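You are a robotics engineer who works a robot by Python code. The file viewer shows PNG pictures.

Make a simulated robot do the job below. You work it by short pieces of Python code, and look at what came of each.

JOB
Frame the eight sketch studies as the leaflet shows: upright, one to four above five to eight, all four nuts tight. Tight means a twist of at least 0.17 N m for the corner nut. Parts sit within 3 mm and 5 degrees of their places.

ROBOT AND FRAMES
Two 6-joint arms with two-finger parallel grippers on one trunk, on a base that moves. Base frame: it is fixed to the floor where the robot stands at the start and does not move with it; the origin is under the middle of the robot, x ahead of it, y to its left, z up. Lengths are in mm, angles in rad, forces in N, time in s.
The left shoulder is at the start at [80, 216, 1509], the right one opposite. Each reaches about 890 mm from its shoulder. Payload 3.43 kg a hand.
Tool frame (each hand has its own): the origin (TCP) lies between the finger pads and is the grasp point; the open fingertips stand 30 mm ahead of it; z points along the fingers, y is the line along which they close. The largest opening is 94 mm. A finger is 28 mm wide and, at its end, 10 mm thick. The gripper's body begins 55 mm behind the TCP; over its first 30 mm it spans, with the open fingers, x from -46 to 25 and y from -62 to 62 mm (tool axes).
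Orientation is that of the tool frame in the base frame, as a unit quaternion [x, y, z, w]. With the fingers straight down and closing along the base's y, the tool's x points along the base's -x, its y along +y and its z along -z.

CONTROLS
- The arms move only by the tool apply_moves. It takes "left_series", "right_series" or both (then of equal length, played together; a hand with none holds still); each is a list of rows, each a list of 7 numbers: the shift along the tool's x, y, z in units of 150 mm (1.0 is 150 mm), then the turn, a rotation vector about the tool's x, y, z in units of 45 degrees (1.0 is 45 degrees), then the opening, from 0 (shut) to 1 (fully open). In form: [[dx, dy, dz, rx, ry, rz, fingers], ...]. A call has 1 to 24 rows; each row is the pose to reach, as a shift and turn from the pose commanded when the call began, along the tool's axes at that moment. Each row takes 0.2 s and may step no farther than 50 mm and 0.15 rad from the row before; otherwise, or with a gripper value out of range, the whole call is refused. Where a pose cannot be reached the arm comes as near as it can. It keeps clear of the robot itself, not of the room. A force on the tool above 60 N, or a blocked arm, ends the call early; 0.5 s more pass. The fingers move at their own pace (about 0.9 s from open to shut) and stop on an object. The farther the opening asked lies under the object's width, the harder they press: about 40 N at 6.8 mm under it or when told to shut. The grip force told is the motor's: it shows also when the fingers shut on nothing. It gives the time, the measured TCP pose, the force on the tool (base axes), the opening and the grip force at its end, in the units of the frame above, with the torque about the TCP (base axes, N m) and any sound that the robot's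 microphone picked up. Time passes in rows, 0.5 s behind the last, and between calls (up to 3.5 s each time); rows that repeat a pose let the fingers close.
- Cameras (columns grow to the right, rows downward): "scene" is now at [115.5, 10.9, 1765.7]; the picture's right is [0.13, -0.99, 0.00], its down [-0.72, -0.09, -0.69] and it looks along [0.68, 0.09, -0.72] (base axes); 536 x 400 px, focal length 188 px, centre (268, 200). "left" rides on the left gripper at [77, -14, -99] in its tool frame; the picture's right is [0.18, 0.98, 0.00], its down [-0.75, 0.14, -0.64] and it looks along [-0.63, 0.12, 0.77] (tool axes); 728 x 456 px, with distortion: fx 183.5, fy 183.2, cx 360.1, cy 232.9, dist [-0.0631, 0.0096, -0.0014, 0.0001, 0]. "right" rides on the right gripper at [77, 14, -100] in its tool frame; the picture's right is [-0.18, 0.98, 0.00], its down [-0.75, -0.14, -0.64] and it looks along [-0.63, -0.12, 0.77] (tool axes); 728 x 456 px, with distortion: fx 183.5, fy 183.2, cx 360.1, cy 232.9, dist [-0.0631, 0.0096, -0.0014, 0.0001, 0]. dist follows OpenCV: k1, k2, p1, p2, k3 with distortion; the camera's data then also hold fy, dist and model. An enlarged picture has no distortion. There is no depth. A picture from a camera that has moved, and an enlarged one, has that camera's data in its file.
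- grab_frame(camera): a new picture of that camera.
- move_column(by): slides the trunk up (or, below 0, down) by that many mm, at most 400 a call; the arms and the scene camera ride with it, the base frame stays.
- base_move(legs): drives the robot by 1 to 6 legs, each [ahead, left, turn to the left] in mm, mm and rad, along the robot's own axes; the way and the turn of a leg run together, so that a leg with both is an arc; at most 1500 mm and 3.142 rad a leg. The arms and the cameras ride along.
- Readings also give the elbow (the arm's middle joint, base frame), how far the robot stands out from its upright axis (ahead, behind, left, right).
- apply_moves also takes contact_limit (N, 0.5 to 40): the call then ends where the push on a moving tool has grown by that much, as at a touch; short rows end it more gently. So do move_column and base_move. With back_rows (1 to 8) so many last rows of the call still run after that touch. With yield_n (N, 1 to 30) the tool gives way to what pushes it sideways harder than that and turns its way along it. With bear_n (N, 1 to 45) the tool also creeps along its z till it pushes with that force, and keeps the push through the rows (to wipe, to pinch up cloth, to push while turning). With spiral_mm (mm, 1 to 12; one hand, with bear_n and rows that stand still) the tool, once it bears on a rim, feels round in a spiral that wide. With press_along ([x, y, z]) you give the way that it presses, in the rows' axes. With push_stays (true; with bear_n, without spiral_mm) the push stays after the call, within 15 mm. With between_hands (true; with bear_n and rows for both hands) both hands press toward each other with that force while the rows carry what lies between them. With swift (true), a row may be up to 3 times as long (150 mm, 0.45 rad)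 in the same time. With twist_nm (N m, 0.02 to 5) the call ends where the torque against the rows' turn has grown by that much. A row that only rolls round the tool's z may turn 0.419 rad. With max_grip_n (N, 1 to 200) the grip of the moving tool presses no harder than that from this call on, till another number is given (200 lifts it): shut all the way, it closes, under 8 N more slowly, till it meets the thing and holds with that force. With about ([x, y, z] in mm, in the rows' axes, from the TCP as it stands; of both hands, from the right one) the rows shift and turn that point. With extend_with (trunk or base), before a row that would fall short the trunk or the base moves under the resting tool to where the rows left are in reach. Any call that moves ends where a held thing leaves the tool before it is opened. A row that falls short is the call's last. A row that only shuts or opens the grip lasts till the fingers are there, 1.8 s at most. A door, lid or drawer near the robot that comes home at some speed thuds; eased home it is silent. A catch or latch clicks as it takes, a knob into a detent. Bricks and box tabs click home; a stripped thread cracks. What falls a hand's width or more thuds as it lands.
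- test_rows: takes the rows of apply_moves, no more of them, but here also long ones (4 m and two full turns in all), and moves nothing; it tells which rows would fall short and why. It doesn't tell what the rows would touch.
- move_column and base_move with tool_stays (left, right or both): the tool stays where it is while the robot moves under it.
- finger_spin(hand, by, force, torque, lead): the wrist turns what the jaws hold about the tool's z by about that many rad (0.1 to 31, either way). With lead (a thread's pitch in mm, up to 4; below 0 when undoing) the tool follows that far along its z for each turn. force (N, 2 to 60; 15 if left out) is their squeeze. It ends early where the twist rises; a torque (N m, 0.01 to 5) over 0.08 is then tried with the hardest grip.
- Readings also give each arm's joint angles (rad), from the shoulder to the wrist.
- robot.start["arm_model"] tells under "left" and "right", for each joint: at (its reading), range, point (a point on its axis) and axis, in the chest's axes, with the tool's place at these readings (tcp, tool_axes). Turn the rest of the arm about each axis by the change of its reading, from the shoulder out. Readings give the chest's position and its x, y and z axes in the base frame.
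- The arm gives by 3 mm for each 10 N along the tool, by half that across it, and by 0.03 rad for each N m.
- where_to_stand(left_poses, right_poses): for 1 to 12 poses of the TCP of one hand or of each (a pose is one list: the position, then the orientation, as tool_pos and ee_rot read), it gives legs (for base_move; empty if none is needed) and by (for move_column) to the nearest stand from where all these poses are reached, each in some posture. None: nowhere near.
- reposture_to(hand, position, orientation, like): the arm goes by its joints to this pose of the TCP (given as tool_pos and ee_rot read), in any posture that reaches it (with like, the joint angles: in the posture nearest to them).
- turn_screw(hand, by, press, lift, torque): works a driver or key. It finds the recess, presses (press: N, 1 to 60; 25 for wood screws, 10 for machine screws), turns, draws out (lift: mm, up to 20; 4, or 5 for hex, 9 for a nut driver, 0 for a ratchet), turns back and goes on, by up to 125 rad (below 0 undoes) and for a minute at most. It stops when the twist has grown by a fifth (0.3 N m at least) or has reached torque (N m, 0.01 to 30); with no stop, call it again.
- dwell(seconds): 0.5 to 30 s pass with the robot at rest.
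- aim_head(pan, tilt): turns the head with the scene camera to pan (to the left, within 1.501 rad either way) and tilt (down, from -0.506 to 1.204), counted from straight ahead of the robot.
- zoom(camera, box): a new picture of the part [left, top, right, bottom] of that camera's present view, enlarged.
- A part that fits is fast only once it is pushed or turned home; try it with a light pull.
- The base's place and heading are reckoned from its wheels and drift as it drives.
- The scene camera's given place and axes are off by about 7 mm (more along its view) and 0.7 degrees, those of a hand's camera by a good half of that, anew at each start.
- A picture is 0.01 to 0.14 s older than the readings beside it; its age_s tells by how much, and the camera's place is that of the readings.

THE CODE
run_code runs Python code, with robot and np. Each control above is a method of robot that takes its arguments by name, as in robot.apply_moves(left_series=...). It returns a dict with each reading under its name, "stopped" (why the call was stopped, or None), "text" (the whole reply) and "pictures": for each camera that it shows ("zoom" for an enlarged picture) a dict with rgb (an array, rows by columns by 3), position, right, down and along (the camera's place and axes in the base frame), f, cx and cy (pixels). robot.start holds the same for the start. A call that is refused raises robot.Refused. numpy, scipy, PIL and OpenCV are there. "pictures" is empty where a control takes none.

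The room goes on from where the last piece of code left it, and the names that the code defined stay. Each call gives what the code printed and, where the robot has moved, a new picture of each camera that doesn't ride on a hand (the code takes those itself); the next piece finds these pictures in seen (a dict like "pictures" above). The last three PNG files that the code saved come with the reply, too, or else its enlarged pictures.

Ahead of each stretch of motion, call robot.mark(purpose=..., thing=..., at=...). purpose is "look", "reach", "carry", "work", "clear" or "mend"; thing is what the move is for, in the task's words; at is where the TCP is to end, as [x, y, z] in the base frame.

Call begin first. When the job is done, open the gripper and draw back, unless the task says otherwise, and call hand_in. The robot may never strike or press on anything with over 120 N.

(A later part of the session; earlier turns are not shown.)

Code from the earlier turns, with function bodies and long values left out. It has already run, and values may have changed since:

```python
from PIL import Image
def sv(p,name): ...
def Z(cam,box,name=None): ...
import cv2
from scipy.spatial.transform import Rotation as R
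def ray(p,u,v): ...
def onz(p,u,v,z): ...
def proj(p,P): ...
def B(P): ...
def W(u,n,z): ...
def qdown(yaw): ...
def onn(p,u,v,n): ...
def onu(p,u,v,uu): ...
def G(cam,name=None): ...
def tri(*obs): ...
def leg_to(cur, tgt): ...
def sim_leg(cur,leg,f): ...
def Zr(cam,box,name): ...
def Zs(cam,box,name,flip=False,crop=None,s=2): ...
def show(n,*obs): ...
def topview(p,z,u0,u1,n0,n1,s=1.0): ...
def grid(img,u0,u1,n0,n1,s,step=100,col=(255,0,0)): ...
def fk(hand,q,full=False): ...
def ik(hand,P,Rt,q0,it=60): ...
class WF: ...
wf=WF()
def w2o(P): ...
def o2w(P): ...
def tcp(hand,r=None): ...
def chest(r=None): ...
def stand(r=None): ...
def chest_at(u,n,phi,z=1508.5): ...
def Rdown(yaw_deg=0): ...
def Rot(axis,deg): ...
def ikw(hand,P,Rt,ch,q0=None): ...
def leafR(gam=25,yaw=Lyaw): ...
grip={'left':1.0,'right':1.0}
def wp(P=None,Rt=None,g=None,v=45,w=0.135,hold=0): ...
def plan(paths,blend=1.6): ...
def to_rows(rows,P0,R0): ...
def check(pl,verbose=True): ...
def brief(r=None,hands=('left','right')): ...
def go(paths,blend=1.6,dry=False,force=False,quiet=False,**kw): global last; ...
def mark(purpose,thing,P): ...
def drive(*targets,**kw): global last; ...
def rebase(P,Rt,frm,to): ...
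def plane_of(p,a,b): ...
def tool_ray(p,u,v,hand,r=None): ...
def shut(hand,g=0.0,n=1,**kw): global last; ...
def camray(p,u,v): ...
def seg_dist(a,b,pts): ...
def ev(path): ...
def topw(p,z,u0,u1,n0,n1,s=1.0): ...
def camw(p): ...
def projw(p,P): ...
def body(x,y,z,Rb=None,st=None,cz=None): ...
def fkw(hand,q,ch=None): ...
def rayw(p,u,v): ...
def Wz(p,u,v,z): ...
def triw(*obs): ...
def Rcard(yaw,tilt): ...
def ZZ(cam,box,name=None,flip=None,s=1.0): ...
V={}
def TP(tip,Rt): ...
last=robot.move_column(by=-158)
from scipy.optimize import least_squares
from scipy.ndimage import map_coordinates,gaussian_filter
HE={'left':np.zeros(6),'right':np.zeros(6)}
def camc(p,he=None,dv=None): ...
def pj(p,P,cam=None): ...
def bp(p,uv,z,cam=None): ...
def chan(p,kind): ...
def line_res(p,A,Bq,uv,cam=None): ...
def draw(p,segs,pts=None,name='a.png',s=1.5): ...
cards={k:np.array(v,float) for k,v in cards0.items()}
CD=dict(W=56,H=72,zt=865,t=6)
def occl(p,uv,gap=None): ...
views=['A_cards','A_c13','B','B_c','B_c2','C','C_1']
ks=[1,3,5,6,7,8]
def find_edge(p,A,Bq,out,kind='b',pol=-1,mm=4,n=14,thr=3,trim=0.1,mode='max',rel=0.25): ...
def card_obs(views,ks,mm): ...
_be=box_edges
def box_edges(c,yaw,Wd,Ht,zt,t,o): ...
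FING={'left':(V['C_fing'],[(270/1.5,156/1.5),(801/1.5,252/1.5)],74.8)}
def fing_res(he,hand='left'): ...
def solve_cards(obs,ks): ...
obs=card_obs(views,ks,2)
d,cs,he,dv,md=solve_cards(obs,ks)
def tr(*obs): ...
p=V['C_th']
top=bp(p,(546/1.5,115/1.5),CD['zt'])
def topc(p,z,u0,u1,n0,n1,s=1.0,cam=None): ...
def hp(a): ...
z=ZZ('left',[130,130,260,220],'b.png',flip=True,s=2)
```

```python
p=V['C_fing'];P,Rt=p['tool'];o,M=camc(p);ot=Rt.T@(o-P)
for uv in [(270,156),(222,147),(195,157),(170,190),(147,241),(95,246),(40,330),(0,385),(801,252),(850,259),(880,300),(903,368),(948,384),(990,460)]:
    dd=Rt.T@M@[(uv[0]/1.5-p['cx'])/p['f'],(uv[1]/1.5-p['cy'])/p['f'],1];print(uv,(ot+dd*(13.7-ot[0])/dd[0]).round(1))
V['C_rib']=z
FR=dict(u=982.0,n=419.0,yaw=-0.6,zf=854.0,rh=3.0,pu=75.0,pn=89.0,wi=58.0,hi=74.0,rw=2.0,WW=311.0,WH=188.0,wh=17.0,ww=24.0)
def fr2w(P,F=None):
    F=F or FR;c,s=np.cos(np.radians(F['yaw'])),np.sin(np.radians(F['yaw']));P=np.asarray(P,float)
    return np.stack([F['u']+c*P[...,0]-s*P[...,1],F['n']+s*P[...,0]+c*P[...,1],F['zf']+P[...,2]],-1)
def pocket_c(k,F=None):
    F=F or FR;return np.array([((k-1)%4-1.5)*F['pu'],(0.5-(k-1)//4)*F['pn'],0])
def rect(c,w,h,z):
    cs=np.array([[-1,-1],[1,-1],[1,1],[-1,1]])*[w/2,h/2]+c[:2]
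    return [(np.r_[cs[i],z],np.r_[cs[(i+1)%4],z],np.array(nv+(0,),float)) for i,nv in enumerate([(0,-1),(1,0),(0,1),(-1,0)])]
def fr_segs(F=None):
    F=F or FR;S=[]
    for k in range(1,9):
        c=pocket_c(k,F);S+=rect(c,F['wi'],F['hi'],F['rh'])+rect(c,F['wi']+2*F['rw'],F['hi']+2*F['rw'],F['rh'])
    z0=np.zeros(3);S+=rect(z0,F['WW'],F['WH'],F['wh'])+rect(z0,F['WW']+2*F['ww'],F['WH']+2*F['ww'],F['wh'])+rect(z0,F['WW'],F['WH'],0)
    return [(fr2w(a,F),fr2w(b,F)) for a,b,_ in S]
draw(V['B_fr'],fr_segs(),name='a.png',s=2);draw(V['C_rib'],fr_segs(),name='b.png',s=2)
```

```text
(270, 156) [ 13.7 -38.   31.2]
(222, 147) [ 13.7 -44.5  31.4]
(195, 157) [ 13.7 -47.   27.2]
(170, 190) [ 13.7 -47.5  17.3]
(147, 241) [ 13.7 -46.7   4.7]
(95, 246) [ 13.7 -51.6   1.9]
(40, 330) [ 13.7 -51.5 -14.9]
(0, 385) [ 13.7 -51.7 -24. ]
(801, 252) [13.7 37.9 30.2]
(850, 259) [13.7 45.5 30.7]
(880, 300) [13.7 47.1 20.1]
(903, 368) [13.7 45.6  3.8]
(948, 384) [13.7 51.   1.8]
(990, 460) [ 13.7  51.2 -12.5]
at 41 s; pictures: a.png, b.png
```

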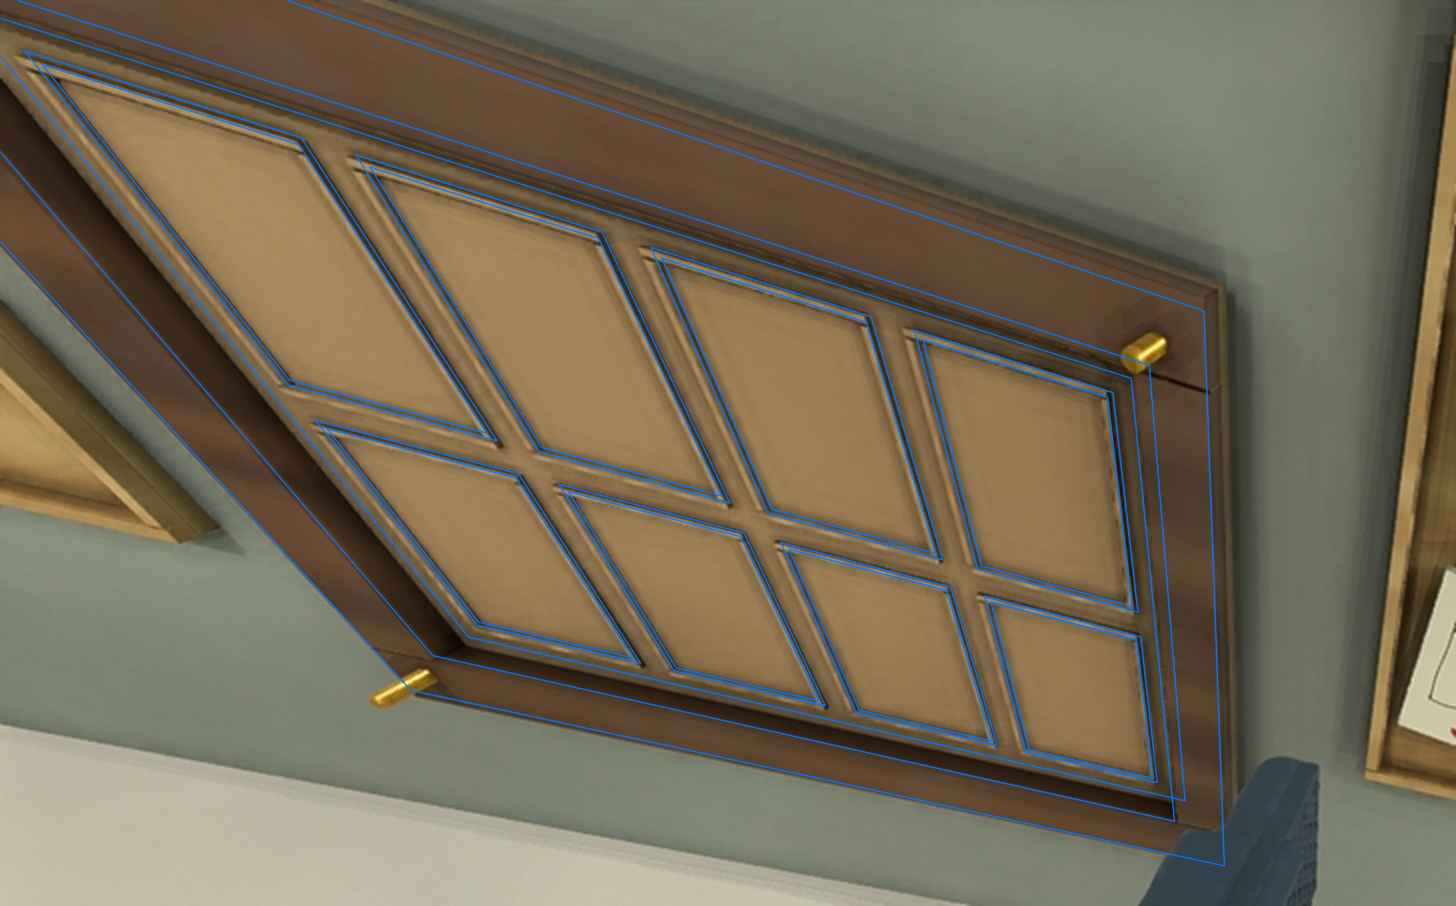

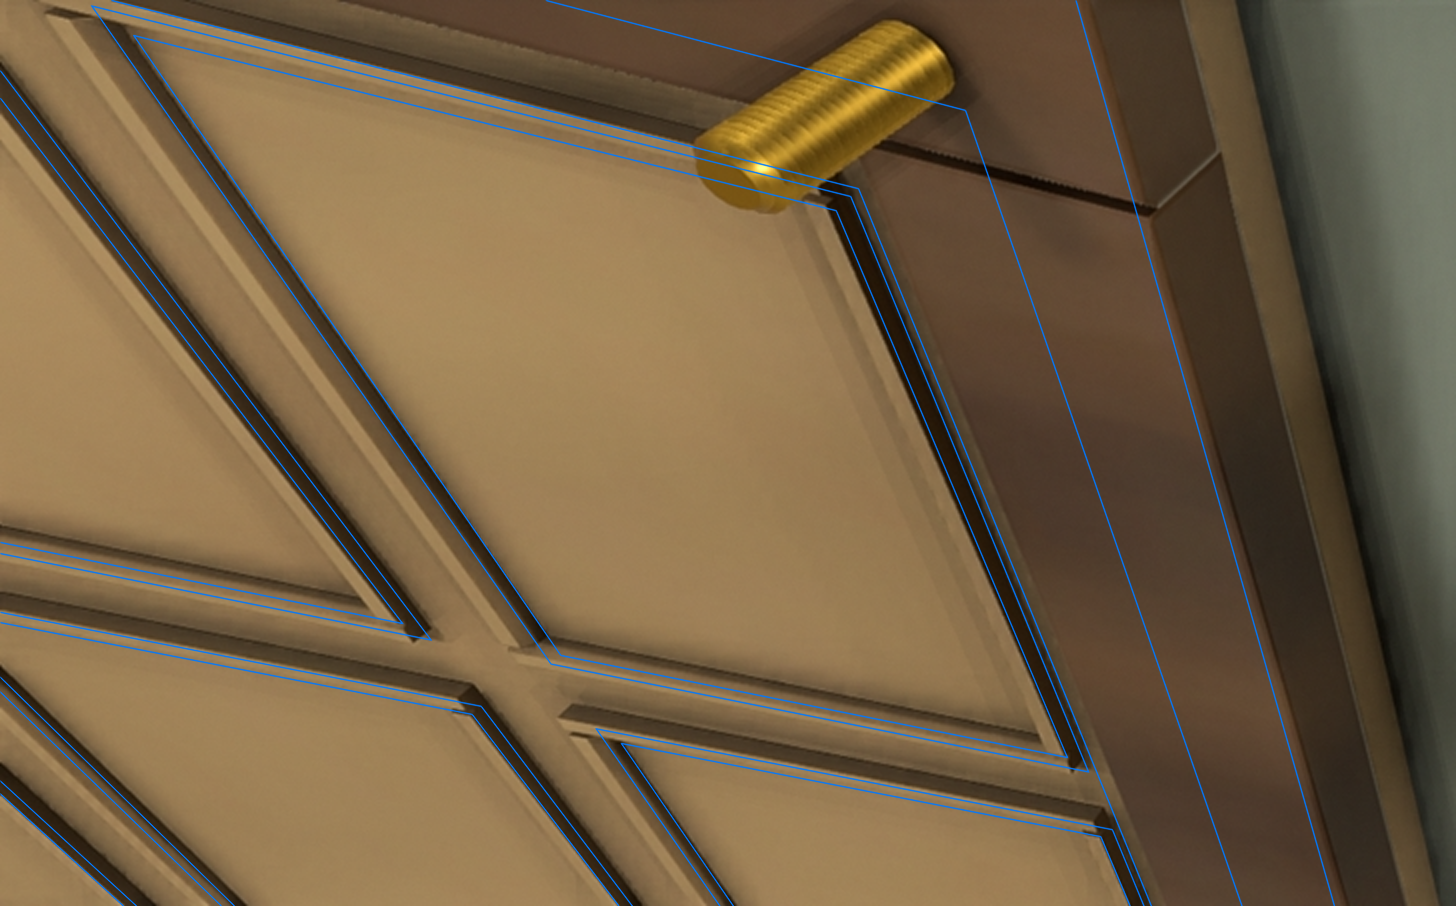

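```python
def fr_faces(F):
    """vertical faces: (a_top,b_top,normal,z_bottom,kind) in the board's axes"""
    S=[]
    for k in range(1,9):
        c=pocket_c(k,F)
        S+=[(a,b,-nv,0,('in',k)) for a,b,nv in rect(c,F['wi'],F['hi'],F['rh'])]
        S+=[(a,b,nv,0,('out',k)) for a,b,nv in rect(c,F['wi']+2*F['rw'],F['hi']+2*F['rw'],F['rh'])]
    z0=np.zeros(3)
    S+=[(a,b,-nv,0,('win',0)) for a,b,nv in rect(z0,F['WW'],F['WH'],F['wh'])]
    S+=[(a,b,nv,0,('wout',0)) for a,b,nv in rect(z0,F['WW']+2*F['ww'],F['WH']+2*F['ww'],F['wh'])]
    return S
def hidden_by_wall(F,Pl,ol):
    t=(F['wh']+0.5-Pl[2])/(ol[2]-Pl[2]);q=Pl+t*(ol-Pl)
    return t>0 and (abs(q[0])>F['WW']/2-1 or abs(q[1])>F['WH']/2-1)
def w2fr(P,F=None):
    F=F or FR;c,s=np.cos(np.radians(F['yaw'])),np.sin(np.radians(F['yaw']));P=np.asarray(P,float)-[F['u'],F['n'],F['zf']]
    return np.stack([c*P[...,0]+s*P[...,1],-s*P[...,0]+c*P[...,1],P[...,2]],-1)
def fr_obs(views,mm,F=None,skip=(),mask=None,kinds=('in','out','win','wout')):
    F=F or FR;obs=[]
    for vn in views:
        p=V[vn];o=camc(p)[0];ol=w2fr(o,F)
        for j,(a,b,nv,zb,kind) in enumerate(fr_faces(F)):
            if kind[0] not in kinds or kind[1] in skip: continue
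            m=(a+b)/2;e=ol-m
            if e@nv<0.15*e[2]: continue
            nw=fr2w(nv,F)-fr2w([0,0,0],F)
            for top in (1,0):
                if not top and kind[0]=='wout': continue
                dz=np.array([0,0,0 if top else zb-a[2]])
                if kind[0] in('in','out') and hidden_by_wall(F,m+dz,ol): continue
                uv=find_edge(p,fr2w(a+dz,F),fr2w(b+dz,F),nw,'g',-1 if top else 1,mm,n=8,thr=2.0,trim=0.12)
                if len(uv): uv=uv[~occl(p,uv)]
                if len(uv) and mask is not None: uv=uv[~mask(p,uv)]
                if len(uv)>=3: obs.append((vn,j,top,uv))
    return obs
def solve_fr(obs,keys,F=None,view_noise=True,prior=None):
    F=dict(F or FR);grp=sorted({o[0].split('_')[0] for o in obs}) if view_noise else []
    def unpack(x):
        G_=dict(F);G_.update(zip(keys,x[:len(keys)]))
        return G_,{g:x[len(keys)+6*j:len(keys)+6*j+6]*[1,1,1,.01,.01,.01] for j,g in enumerate(grp)}
    def f(x):
        G_,dv=unpack(x);fs=fr_faces(G_);cam={vn:camc(V[vn],None,dv.get(vn.split('_')[0])) for vn in {o[0] for o in obs}};r=[]
        for vn,j,top,uv in obs:
            a,b,nv,zb,kind=fs[j];dz=np.array([0,0,0 if top else zb-a[2]])
            e=line_res(V[vn],fr2w(a+dz,G_),fr2w(b+dz,G_),uv,cam[vn])/0.8;r.append(np.sign(e)*np.sqrt(np.log1p(e*e)))
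        for g in grp: r.append(dv[g]/[.5,.5,.5,.0015,.0015,.0015])
        if prior: r.append([(G_[k]-v)/s for k,(v,s) in prior.items()])
        return np.concatenate(r)
    s=least_squares(f,np.r_[[F[k] for k in keys],np.zeros(6*len(grp))],max_nfev=20);G_,dv=unpack(s.x)
    return G_,dv,float(np.median(np.abs(s.fun))*0.8)
FR.update(u=985.5,n=418,rh=3.5,WW=311,WH=187,ww=24)
fv=['A_fr','A_frL','B_fr','B_frL','Bf','Cf','C_rib'];V['B_f']=V['Bf'];V['C_f']=V['Cf'];fv=['A_fr','A_frL','B_fr','B_frL','B_f','C_f','C_rib']
for mm,keys in ((3,['u','n','yaw','zf','pu','pn']),(2,list(FR)),(1.2,list(FR))):
    obs=fr_obs(fv,mm);FR,dv,md=solve_fr(obs,keys);print(len(obs),round(md,2),{k:round(float(v),2) for k,v in FR.items()},dv)
draw(V['B_fr'],fr_segs(),name='a.png',s=2);draw(V['C_rib'],fr_segs(),name='b.png',s=2)
```

```text
283 0.32 {'u': 981.85, 'n': 417.57, 'yaw': -0.44, 'zf': 857.22, 'rh': 3.5, 'pu': 74.09, 'pn': 88.02, 'wi': 58.0, 'hi': 74.0, 'rw': 2.0, 'WW': 311.0, 'WH': 187.0, 'wh': 17.0, 'ww': 24.0} {'A': array([-1.565,  0.387, -0.381,  0.002,  0.002, -0.   ]), 'B': array([ 1.428, -0.594, -0.136,  0.002,  0.002, -0.001]), 'C': array([ 0.138,  0.207,  0.519,  0.004, -0.001,  0.001])}
258 0.31 {'u': 981.67, 'n': 418.24, 'yaw': -0.32, 'zf': 856.76, 'rh': 3.73, 'pu': 74.3, 'pn': 88.09, 'wi': 57.65, 'hi': 73.12, 'rw': 2.96, 'WW': 312.18, 'WH': 187.75, 'wh': 15.32, 'ww': 24.25} {'A': array([ 0.03 ,  0.304,  0.375,  0.001, -0.001, -0.   ]), 'B': array([-0.194, -0.641, -0.284,  0.001,  0.   , -0.   ]), 'C': array([ 0.165,  0.337, -0.09 ,  0.002,  0.   ,  0.   ])}
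281 0.3 {'u': 981.35, 'n': 417.51, 'yaw': -0.29, 'zf': 857.69, 'rh': 3.61, 'pu': 74.1, 'pn': 87.82, 'wi': 56.99, 'hi': 72.31, 'rw': 3.45, 'WW': 310.99, 'WH': 188.91, 'wh': 15.02, 'ww': 24.9} {'A': array([ 0.036,  0.161,  0.14 ,  0.001, -0.001,  0.   ]), 'B': array([-0.086, -0.836, -0.138,  0.   , -0.   , -0.   ]), 'C': array([ 0.051,  0.675, -0.   ,  0.003, -0.002, -0.   ])}
at 41 s; pictures: a.png, b.png
```

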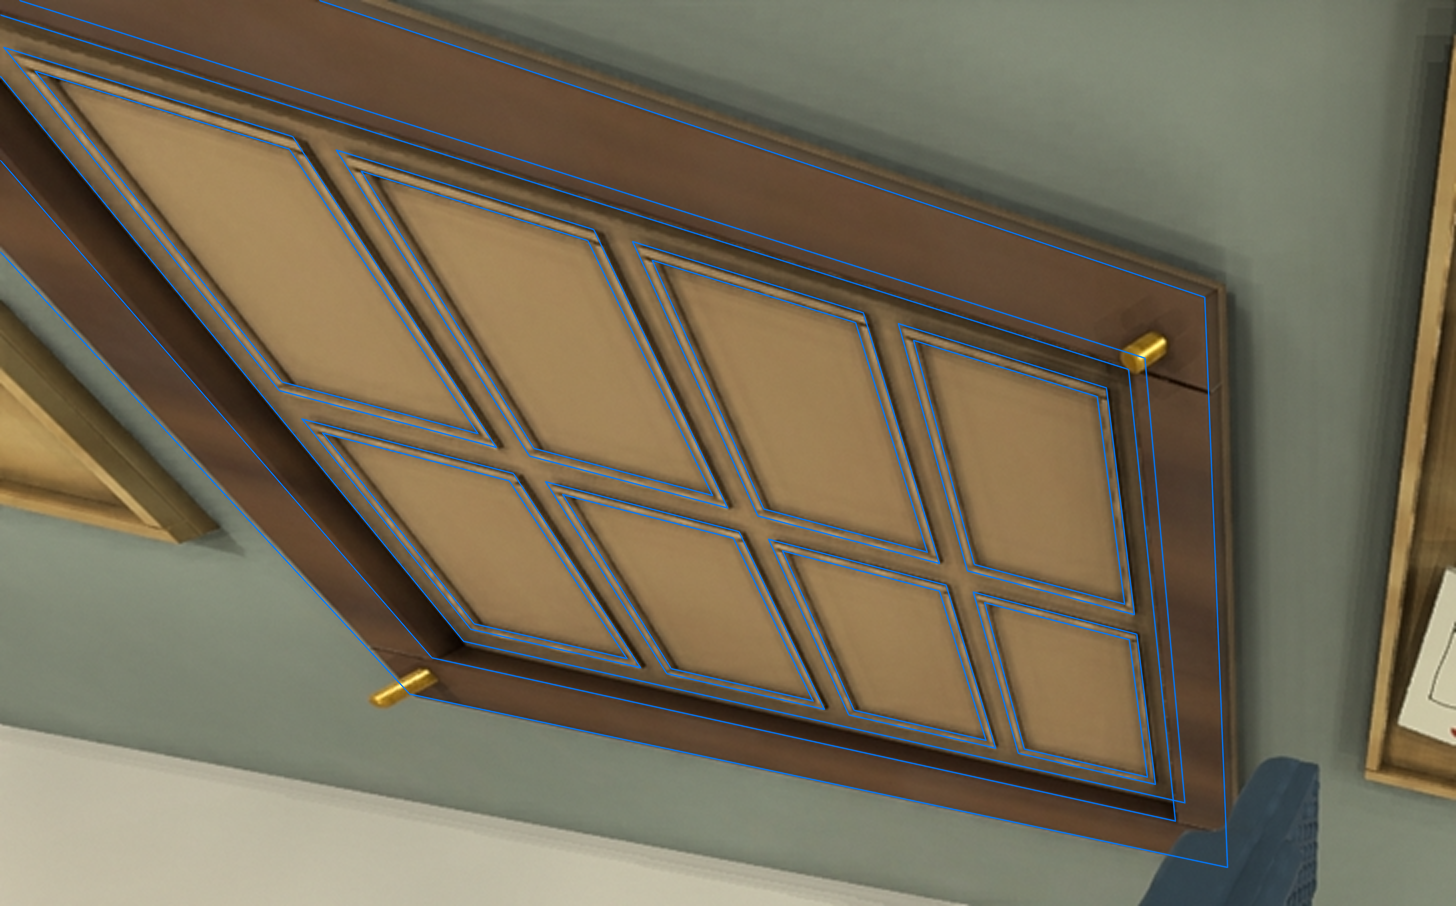

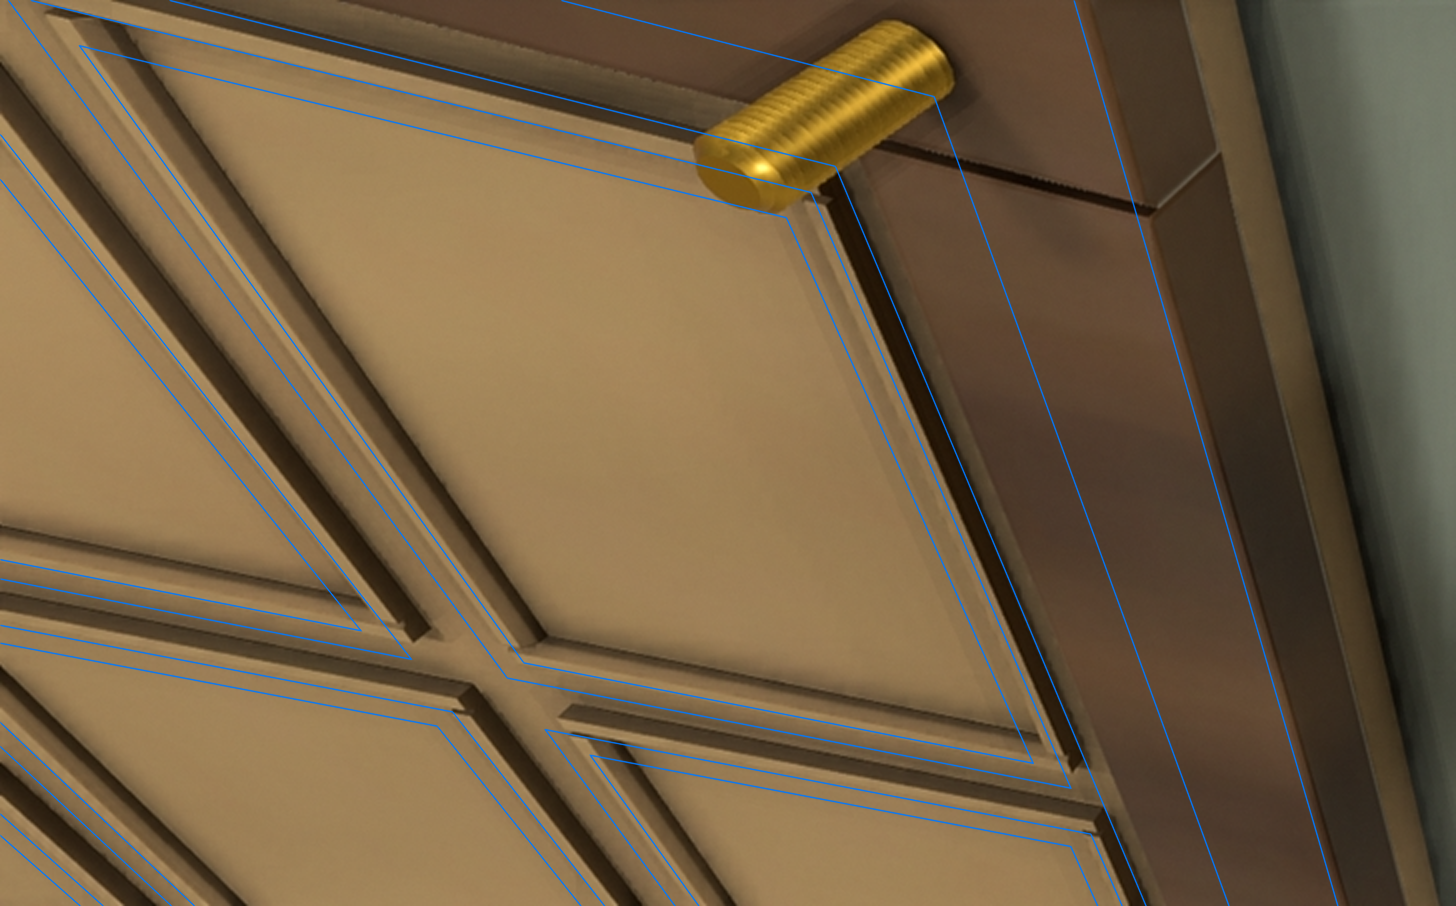

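```python
FR.update(pu=74,pn=88,wi=58,hi=74,rw=2,rh=3.3)
CD.update(W=56,H=72,t=4.8)
def ZB(cam,pts,name=None,margin=8,**kw):
    """zoom on the world points"""
    r=robot.grab_frame(camera=cam);p=r['pictures'][cam];camw(p);uv=projw(p,np.array(pts,float));Hh,Ww=p['rgb'].shape[:2]
    lo=np.maximum(uv.min(0)-margin,0);hi=np.minimum(uv.max(0)+margin,[Ww,Hh])
    z=ZZ(cam,[lo[0],lo[1],hi[0],hi[1]],name,**kw)
    if cam!='scene': z['gap']=last[cam+'_finger_gap']
    return z
def rect_pts(C,Rc,w,h): return np.array([[-w,-h,0],[w,-h,0],[w,h,0],[-w,h,0]])/2@Rc.T+C
def fit_rect(ps,C,Rc,w,h,free=(0,1,5),mms=(3,1.5),kind='b',pol=-1,mode='first',sig=None,n=14,sides=(0,1,2,3),occ=True):
    """pose of a w x h rectangle (top face); free: indices of [du,dn,dz,rx,ry,rz]"""
    C=np.array(C,float);Rc=np.array(Rc);C0=C.copy();R0=Rc.copy();x=np.zeros(6);free=list(free)
    sig=np.array(sig if sig is not None else [20,20,5,.05,.05,.3])
    def pose(x): return C0+x[:3],R.from_rotvec(x[3:]).as_matrix()@R0
    for mm in mms:
        C,Rc=pose(x);cs=rect_pts(C,Rc,w,h);obs=[]
        for p in ps:
            for i,nv in enumerate([(0,-1,0),(1,0,0),(0,1,0),(-1,0,0)]):
                if i not in sides: continue
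                uv=find_edge(p,cs[i],cs[(i+1)%4],Rc@nv,kind,pol,mm,n=n,thr=2.5,mode=mode,rel=0.2,trim=0.06)
                if len(uv) and occ: uv=uv[~occl(p,uv)]
                if len(uv)>=2: obs.append((p,i,uv))
        def f(y):
            xx=x.copy();xx[free]=y*np.array([1,1,1,.01,.01,.01])[free];cs=rect_pts(*pose(xx),w,h)
            e=np.concatenate([line_res(p,cs[i],cs[(i+1)%4],uv) for p,i,uv in obs])/0.8
            return np.r_[np.sign(e)*np.sqrt(np.log1p(e*e)),xx/sig]
        sc=np.array([1,1,1,.01,.01,.01])[free];s=least_squares(f,x[free]/sc);x[free]=s.x*sc
    C,Rc=pose(x);e=np.abs(s.fun[:-6])*0.8
    return C,Rc,dict(n=[(i,len(uv)) for p,i,uv in obs],med=round(float(np.median(e)),2),bad=int((e>1.0).sum()),pts=[(p,uv) for p,i,uv in obs])
def yaw_of(Rc): return float(np.degrees(np.arctan2(Rc[1,0],Rc[0,0])))
def Rz_(d): return R.from_euler('z',d,degrees=True).as_matrix()
def draw_rect(p,C,Rc,w,h,info=None,name='a.png',extra=(),s=1.5):
    cs=rect_pts(C,Rc,w,h);pts=None
    if info: 
        l=[uv for q,uv in info['pts'] if q is p];pts=np.vstack(l) if l else None
    draw(p,[(cs[i],cs[(i+1)%4]) for i in range(4)]+list(extra),pts,name,s)
C,Rc,info=fit_rect([V['C_1']],np.r_[cards[1][:2],CD['zt']],Rz_(cards[1][2]),56,72);print(C,yaw_of(Rc),info['n'],info['med'])
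Rg=Rcard(yaw_of(Rc),0);Pg=TP(C-[0,0,3.8],Rg)
mark('reach','sketch study one',Pg)
go({'left':[wp(Pg+[0,0,18],Rg,0.70,v=25),wp(Pg,Rg,v=12)]});print('target',Pg)
p=ZB('left',rect_pts(C,Rc,90,76))
C2,Rc2,info=fit_rect([p],C,Rc,56,72,free=(0,1,2,5));Pt,Rt=tcp('left');print(C2,yaw_of(Rc2),info['n'],info['med'],'in tool',Rt.T@(C2-Pt))
draw_rect(p,C2,Rc2,56,72,info)
```

```text
[686.61  312.517 867.676] 3.0704483028058696 [(0, 14), (1, 14), (2, 14), (3, 14)] 0.15
left P [687.1 310.4 894. ] z [-0.001 -0.002 -1.   ] x [ 0.057 -0.998  0.002] F [-1.   0.2 -0.7] T [ 0.    0.   -0.02] gap 66.2 grip 0.1
t 42.6 stand [1009.025 -305.007   -0.476] chest z 1350.4 stopped None ["left joints allow a turn about the tool's z of: [2.618, -3.316]"]
target [686.61  312.517 893.876]
[687.422 313.587 866.599] 3.105697888017243 [(0, 14), (1, 14), (2, 14), (3, 14)] 0.13 in tool [-3.166 -0.53  27.395]
at 43 s; pictures: scene, a.png
```

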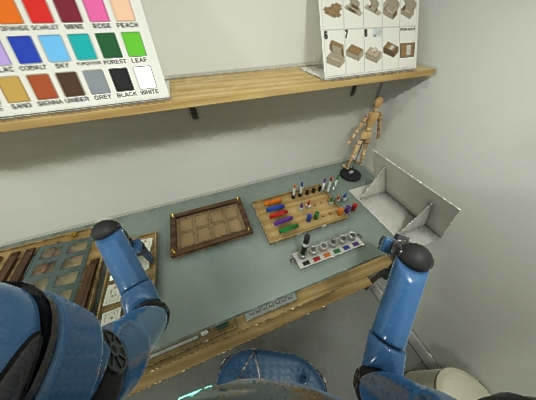

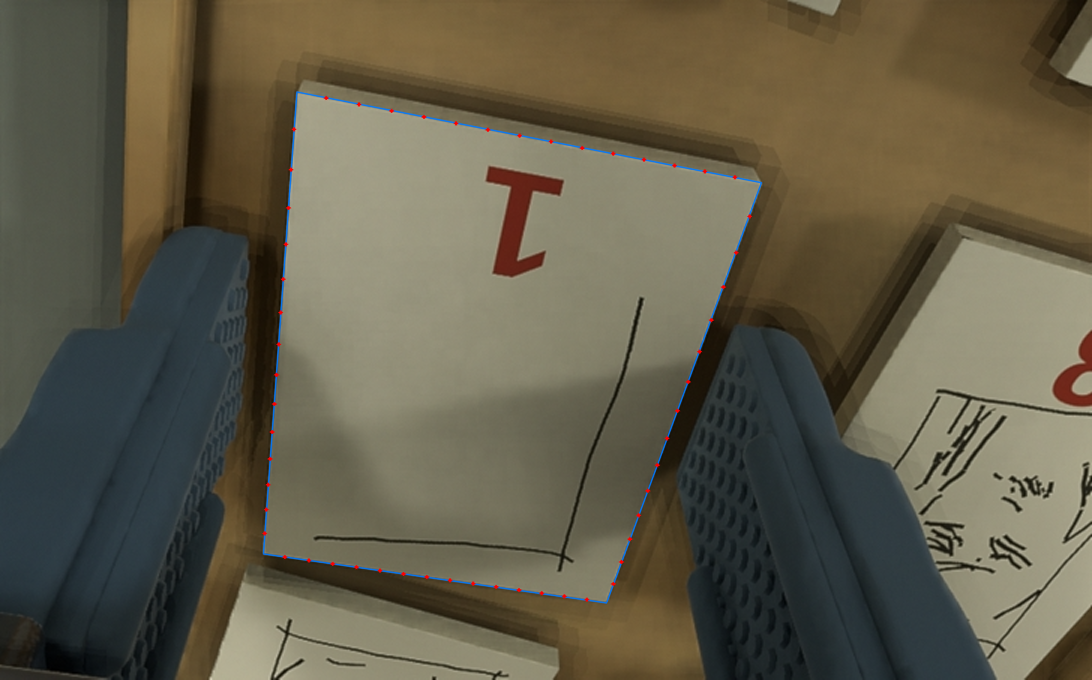

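```python
def nudge(hand,d,rot=(0,0,0),g=None,n=1,quiet=True,**kw):
    """small step in world axes (mm, rad) from the commanded pose"""
    global last
    Pt,Rt=tcp(hand);g=grip[hand] if g is None else g
    rows=[[float(x) for x in np.r_[Rt.T@np.array(d,float)*(i+1)/n/150,Rt.T@np.array(rot,float)*(i+1)/n/(np.pi/4),g]] for i in range(n)]
    last=robot.apply_moves(**{hand+'_series':rows},**kw);grip[hand]=g
    if not quiet: brief(hands=(hand,))
    return tcp(hand)[0]-Pt
def in_tool(hand,C,Rc):
    Pt,Rt=tcp(hand);return Rt.T@(C-Pt),Rt.T@Rc
print(nudge('left',[0.3,2.5,-1.3],g=0.64))
p=ZB('left',rect_pts(C,Rc,90,76));C2,Rc2,info=fit_rect([p],C2,Rc2,56,72,free=(0,1,2,5));print(C2,in_tool('left',C2,Rc2)[0])
shut('left',0.0,max_grip_n=10)
p=ZB('left',rect_pts(C,Rc,90,76));C2,Rc2,info=fit_rect([p],C2,Rc2,56,72,free=range(6));print(C2,in_tool('left',C2,Rc2),info['n'],info['med'])
draw_rect(p,C2,Rc2,56,72,info)
```

```text
[ 0.712  2.818 -3.1  ]
[687.123 313.919 867.397] [-0.752  0.56  23.504]
left P [687.6 314.3 891.1] z [-0.004 -0.003 -1.   ] x [ 0.057 -0.998  0.003] F [0.1 0.3 1.1] T [ 0.04  0.01 -0.04] gap 55.7 grip 6.4
t 44.3 stand [1009.107 -304.95    -0.476] chest z 1350.4 stopped None ["left joints allow a turn about the tool's z of: [2.618, -3.316]"]
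[686.929 312.4   867.398] (array([ 1.814,  0.653, 23.709]), array([[ 0.005, -1.   , -0.001],
       [-1.   , -0.005,  0.012],
       [-0.012,  0.001, -1.   ]])) [(0, 14), (1, 4), (2, 14), (3, 5)] 0.05
at 44 s; pictures: scene, a.png
```

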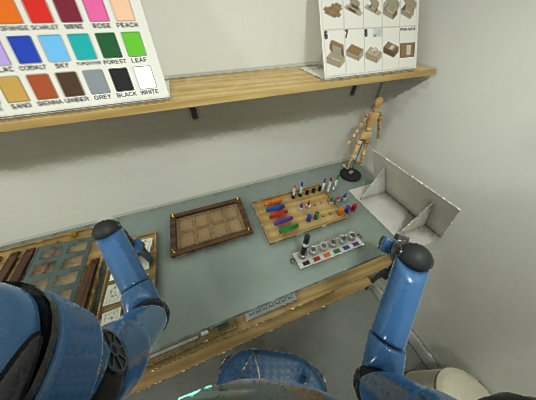

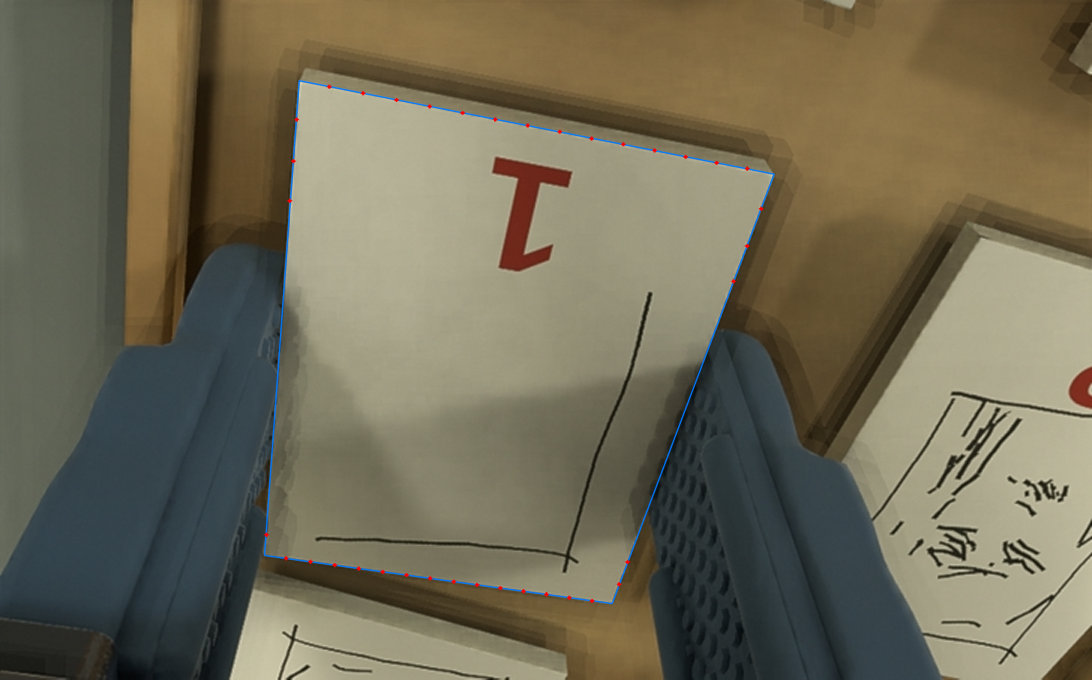

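```python
for i in range(3):
    p=ZB('left',np.vstack([rect_pts(np.r_[cards[k][:2],CD['zt']],Rz_(cards[k][2]),56,72) for k in (5,7,8)]))
    out=[]
    for k in (5,7,8):
        Cc,Rcc,inf=fit_rect([p],np.r_[cards[k][:2],CD['zt']],Rz_(cards[k][2]),56,72,free=(0,1,2,5));out.append((Cc-np.r_[cards[k][:2],CD['zt']]).round(2))
    print(camw(p)[0],camw(p)[1][:,2],p['age_s'],out)
print(last['text'])
print(fkw('left',last['left_joint angles'])[0],tcp('left')[0])
```

```text
[706.636 237.209 989.8  ] [-0.154  0.622 -0.767] 0.021 [array([-0.35, -0.59, -0.17]), array([-0.43, -0.56, -0.45]), array([-0.28, -0.46, -0.59])]
[706.636 237.209 989.8  ] [-0.154  0.622 -0.767] 0.021 [array([-0.35, -0.59, -0.17]), array([-0.43, -0.56, -0.46]), array([-0.27, -0.47, -0.57])]
[706.636 237.209 989.8  ] [-0.154  0.622 -0.767] 0.021 [array([-0.35, -0.59, -0.17]), array([-0.43, -0.56, -0.45]), array([-0.27, -0.47, -0.57])]
time: 44.3
left_tool_pos: [1216.3, 69.5, 891.1]
left_ee_rot: [-0.487, 0.874, 0.001, -0.002]
left_wrist_force: [0.3, 0.2, 1.1]
left_mean force: [0.13, 0.08, -0.13]
left_ft_torque: [0.04, -0.02, -0.04]
left_finger_gap: 55.7
left_grip_force: 6.4
left_joint angles: [0.84, 0.379, 0.0, 1.524, -0.002, -1.904, -0.305]
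left_elbow: [1137.2, -233.7, 1028.6]
right_tool_pos: [1765.4, -718.8, 997.6]
right_ee_rot: [-0.058, 0.929, 0.025, 0.365]
right_wrist_force: [-0.2, -0.1, -0.4]
right_mean force: [-0.16, -0.27, 0.08]
right_ft_torque: [-0.02, -0.01, -0.03]
right_finger_gap: 37.0
right_grip_force: 0.1
right_joint angles: [0.354, 0.049, 0.0, 2.154, 0.003, -1.454, 0.002]
right_elbow: [1348.4, -772.6, 991.4]
left joints allow a turn about the tool's z of: [2.618, -3.316]
trunk travel left (down, up): [-682.0, 158.0]
robot x, y, heading: [1124.5, -622.2, 0.484]
stands out: [562.0, 375.0, 628.0, 417.0]
chest position: [1126.4, -625.5, 1350.4]
chest axes: [[0.8867, 0.4624, -0.0002], [-0.4624, 0.8867, 0.0], [0.0001, 0.0001, 1.0]]
head pan, tilt: [0.127, 0.81]
[687.972 313.032 891.15 ] [687.562 314.312 891.1  ]
at 44 s; pictures: 147_zoom.png, 149_zoom.png, 151_zoom.png
```

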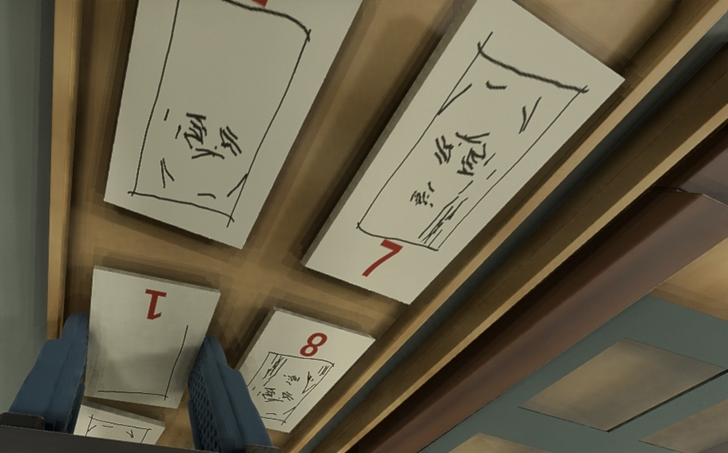

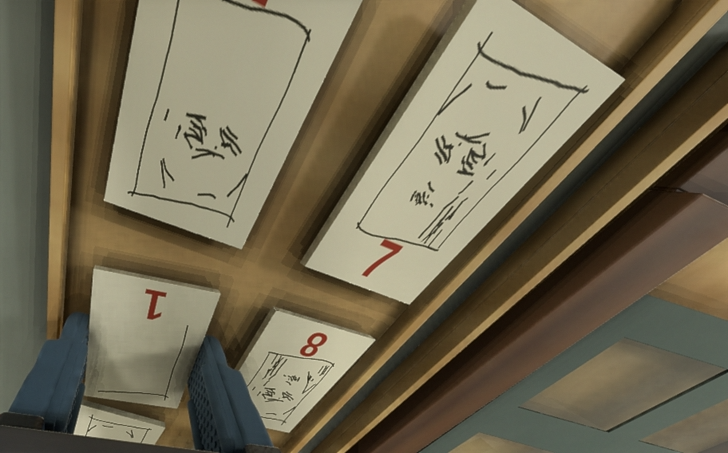

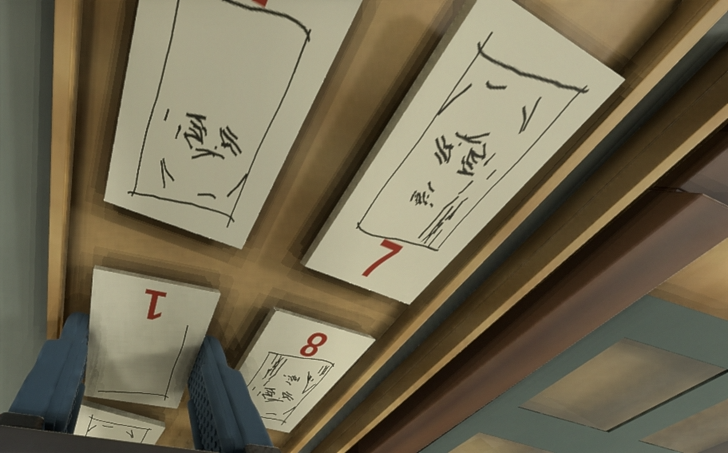

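```python
CMD={h:list(tcp(h)) for h in ('left','right')};LOG=[]
def plan(paths,blend=1.6,settle=0):
    K={}
    for h,ws in paths.items():
        P,Rt=CMD[h];q=R.from_matrix(Rt).as_quat();k=[(P,q,grip[h])]
        for w in ws:
            P=k[-1][0] if w['P'] is None else np.array(w['P'],float)
            q=k[-1][1] if w['R'] is None else R.from_matrix(w['R']).as_quat()
            if q@k[-1][1]<0:q=-q
            k.append((P,q,k[-1][2] if w['g'] is None else w['g']))
        K[h]=k
    n=len(next(iter(paths.values())));dur=[]
    for i in range(n):
        d=0.05
        for h in paths:
            a,b=K[h][i],K[h][i+1];w=paths[h][i]
            d=max(d,np.linalg.norm(b[0]-a[0])/w['v'],2*np.arccos(min(1,a[1]@b[1]))/w['w'],w['hold'])
        dur.append(d)
    T=np.r_[0,np.cumsum(dur)];N=max(1,int(np.ceil(T[-1]+blend-1e-6)));sc=(T[-1]+blend)/N
    out={}
    for h in paths:
        def at(t):
            t=np.clip(t,0,T[-1]);i=min(n-1,np.searchsorted(T,t,side='right')-1);f=(t-T[i])/dur[i]
            a,b=K[h][i],K[h][i+1];om=np.arccos(min(1,a[1]@b[1]))
            q=a[1] if om<1e-6 else (np.sin((1-f)*om)*a[1]+np.sin(f*om)*b[1])/np.sin(om)
            return np.r_[a[0]+f*(b[0]-a[0]),q,a[2]+f*(b[2]-a[2])]
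        rows=[]
        for j in range(1,N+1):
            x=np.mean([at(j*sc-s) for s in np.linspace(0,blend,13)],axis=0)
            rows.append((x[:3],x[3:7]/np.linalg.norm(x[3:7]),float(np.clip(x[7],0,1))))
        out[h]=rows+[rows[-1]]*settle
    return out
def resid(h):
    P,Rt=tcp(h);return P-CMD[h][0],R.from_matrix(Rt@CMD[h][1].T).as_rotvec()
def go(paths,blend=1.6,settle=0,dry=False,force=False,quiet=False,**kw):
    global last
    pl=plan(paths,blend,settle);ok=check(pl,verbose=dry);N=len(next(iter(pl.values())))
    if dry:
        t=robot.test_rows(**{h+'_series':to_rows(pl[h],*CMD[h])[::-1][::int(np.ceil(N/24))][::-1] for h in pl});print(t['text']);return
    if not ok and not force:
        check(pl);raise RuntimeError('path not reachable')
    for s in range(0,N,24):
        last=robot.apply_moves(**{h+'_series':to_rows(pl[h][s:s+24],*CMD[h]) for h in pl},**kw)
        for h in pl:
            seg=pl[h][s:s+24];P,q,g=seg[-1];grip[h]=g
            if last['stopped']:
                Pm=tcp(h)[0];pts=[CMD[h][0]]+[x[0] for x in seg];best=(1e9,)
                for i in range(len(seg)):
                    d=pts[i+1]-pts[i];t=np.clip((Pm-pts[i])@d/max(d@d,1e-9),0,1);c=pts[i]+t*d
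                    if np.linalg.norm(c-Pm)<best[0]: best=(np.linalg.norm(c-Pm),c,seg[i][1])
                P,q=best[1:]
            CMD[h]=[P,R.from_quat(q).as_matrix()]
        if last['stopped']: break
    for h in pl: LOG.append((h,last['time'],*resid(h),settle))
    if not quiet:
        brief(hands=tuple(pl))
        for h in pl: print('  resid',h,resid(h)[0].round(1),resid(h)[1].round(3))
    return last
def brief(r=None,hands=('left','right')):
    r=r or last
    for h in hands:
        P,Rt=tcp(h,r);F=r.get(h+'_mean force',r[h+'_wrist_force'])
        print(h,'P',P.round(1),'z',Rt[:,2].round(3),'x',Rt[:,0].round(3),'F',(wf.R.T@np.array(F)).round(1),'T',(wf.R.T@np.array(r[h+'_ft_torque'])).round(2),'gap',r[h+'_finger_gap'],'grip',r[h+'_grip_force'])
    std=('time','left_','right_','trunk travel','robot x','stands out','chest ','head pan','left joints allow','right joints allow')
    ex=[l for l in r['text'].split('\n') if not l.startswith(std)]
    print('  t',r['time'],'stand',stand(r).round(3),'chest z',r['chest position'][2],ex if ex else '',r['stopped'] if r['stopped'] and r['stopped'] not in ex else '')
CMD['left'][0]=CMD['left'][0]+[0.2,0.3,0.2]
held=in_tool('left',C2,Rc2)
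def tool_for(Cw,Rcw,held):
    """tool pose that puts the held thing at Cw,Rcw"""
    Rt=Rcw@held[1].T;return Cw-Rt@held[0],Rt
def card_goal(k,dz=0): return fr2w(pocket_c(k)+[0,0,CD['t']+dz]),Rz_(FR['yaw'])
Cg,Rcg=card_goal(1,14);Rt=Rcard(FR['yaw'],0);Pt=Cg-Rt@held[0];print(Pt)
P0=CMD['left'][0]
mark('carry','sketch study one',Pt-[0,0,10])
go({'left':[wp(P0+[0,0,42],None,v=25),wp(Pt+[-25,-20,40],Rt),wp(Pt+[0,0,22],Rt,v=30),wp(Pt,Rt,v=15)]})
def pocket_view(k,name=None):
    c=pocket_c(k);return ZB('left',fr2w([c+[x,y,z] for x in (-50,50) for y in (-52,50) for z in (0,20)]),name)
V['D_1']=pocket_view(1)
last=robot.dwell(seconds=0.8);print(resid('left'))
V['E_1']=pocket_view(1)
for k in ('D_1','E_1'): print(camw(V[k])[0])
draw(V['E_1'],fr_segs(),name='a.png',s=2);draw(V['D_1'],[],name='b.png',s=2)
```

```text
[871.239 463.886 900.198]
left P [870.5 463.1 902.2] z [ 0.     0.004 -1.   ] x [-0.008 -1.    -0.004] F [-0.1  0.1 -0.1] T [0.04 0.   0.  ] gap 55.7 grip 6.3
  t 47.0 stand [1009.107 -304.95    -0.476] chest z 1350.4  
  resid left [-0.8 -0.7  2. ] [ 0.004 -0.    -0.003]
(array([-0.927, -0.858,  2.102]), array([ 0.004, -0.   , -0.003]))
[ 884.495  386.285 1000.2  ]
[ 884.25   386.112 1000.2  ]
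at 48 s; pictures: scene, a.png, b.png
```

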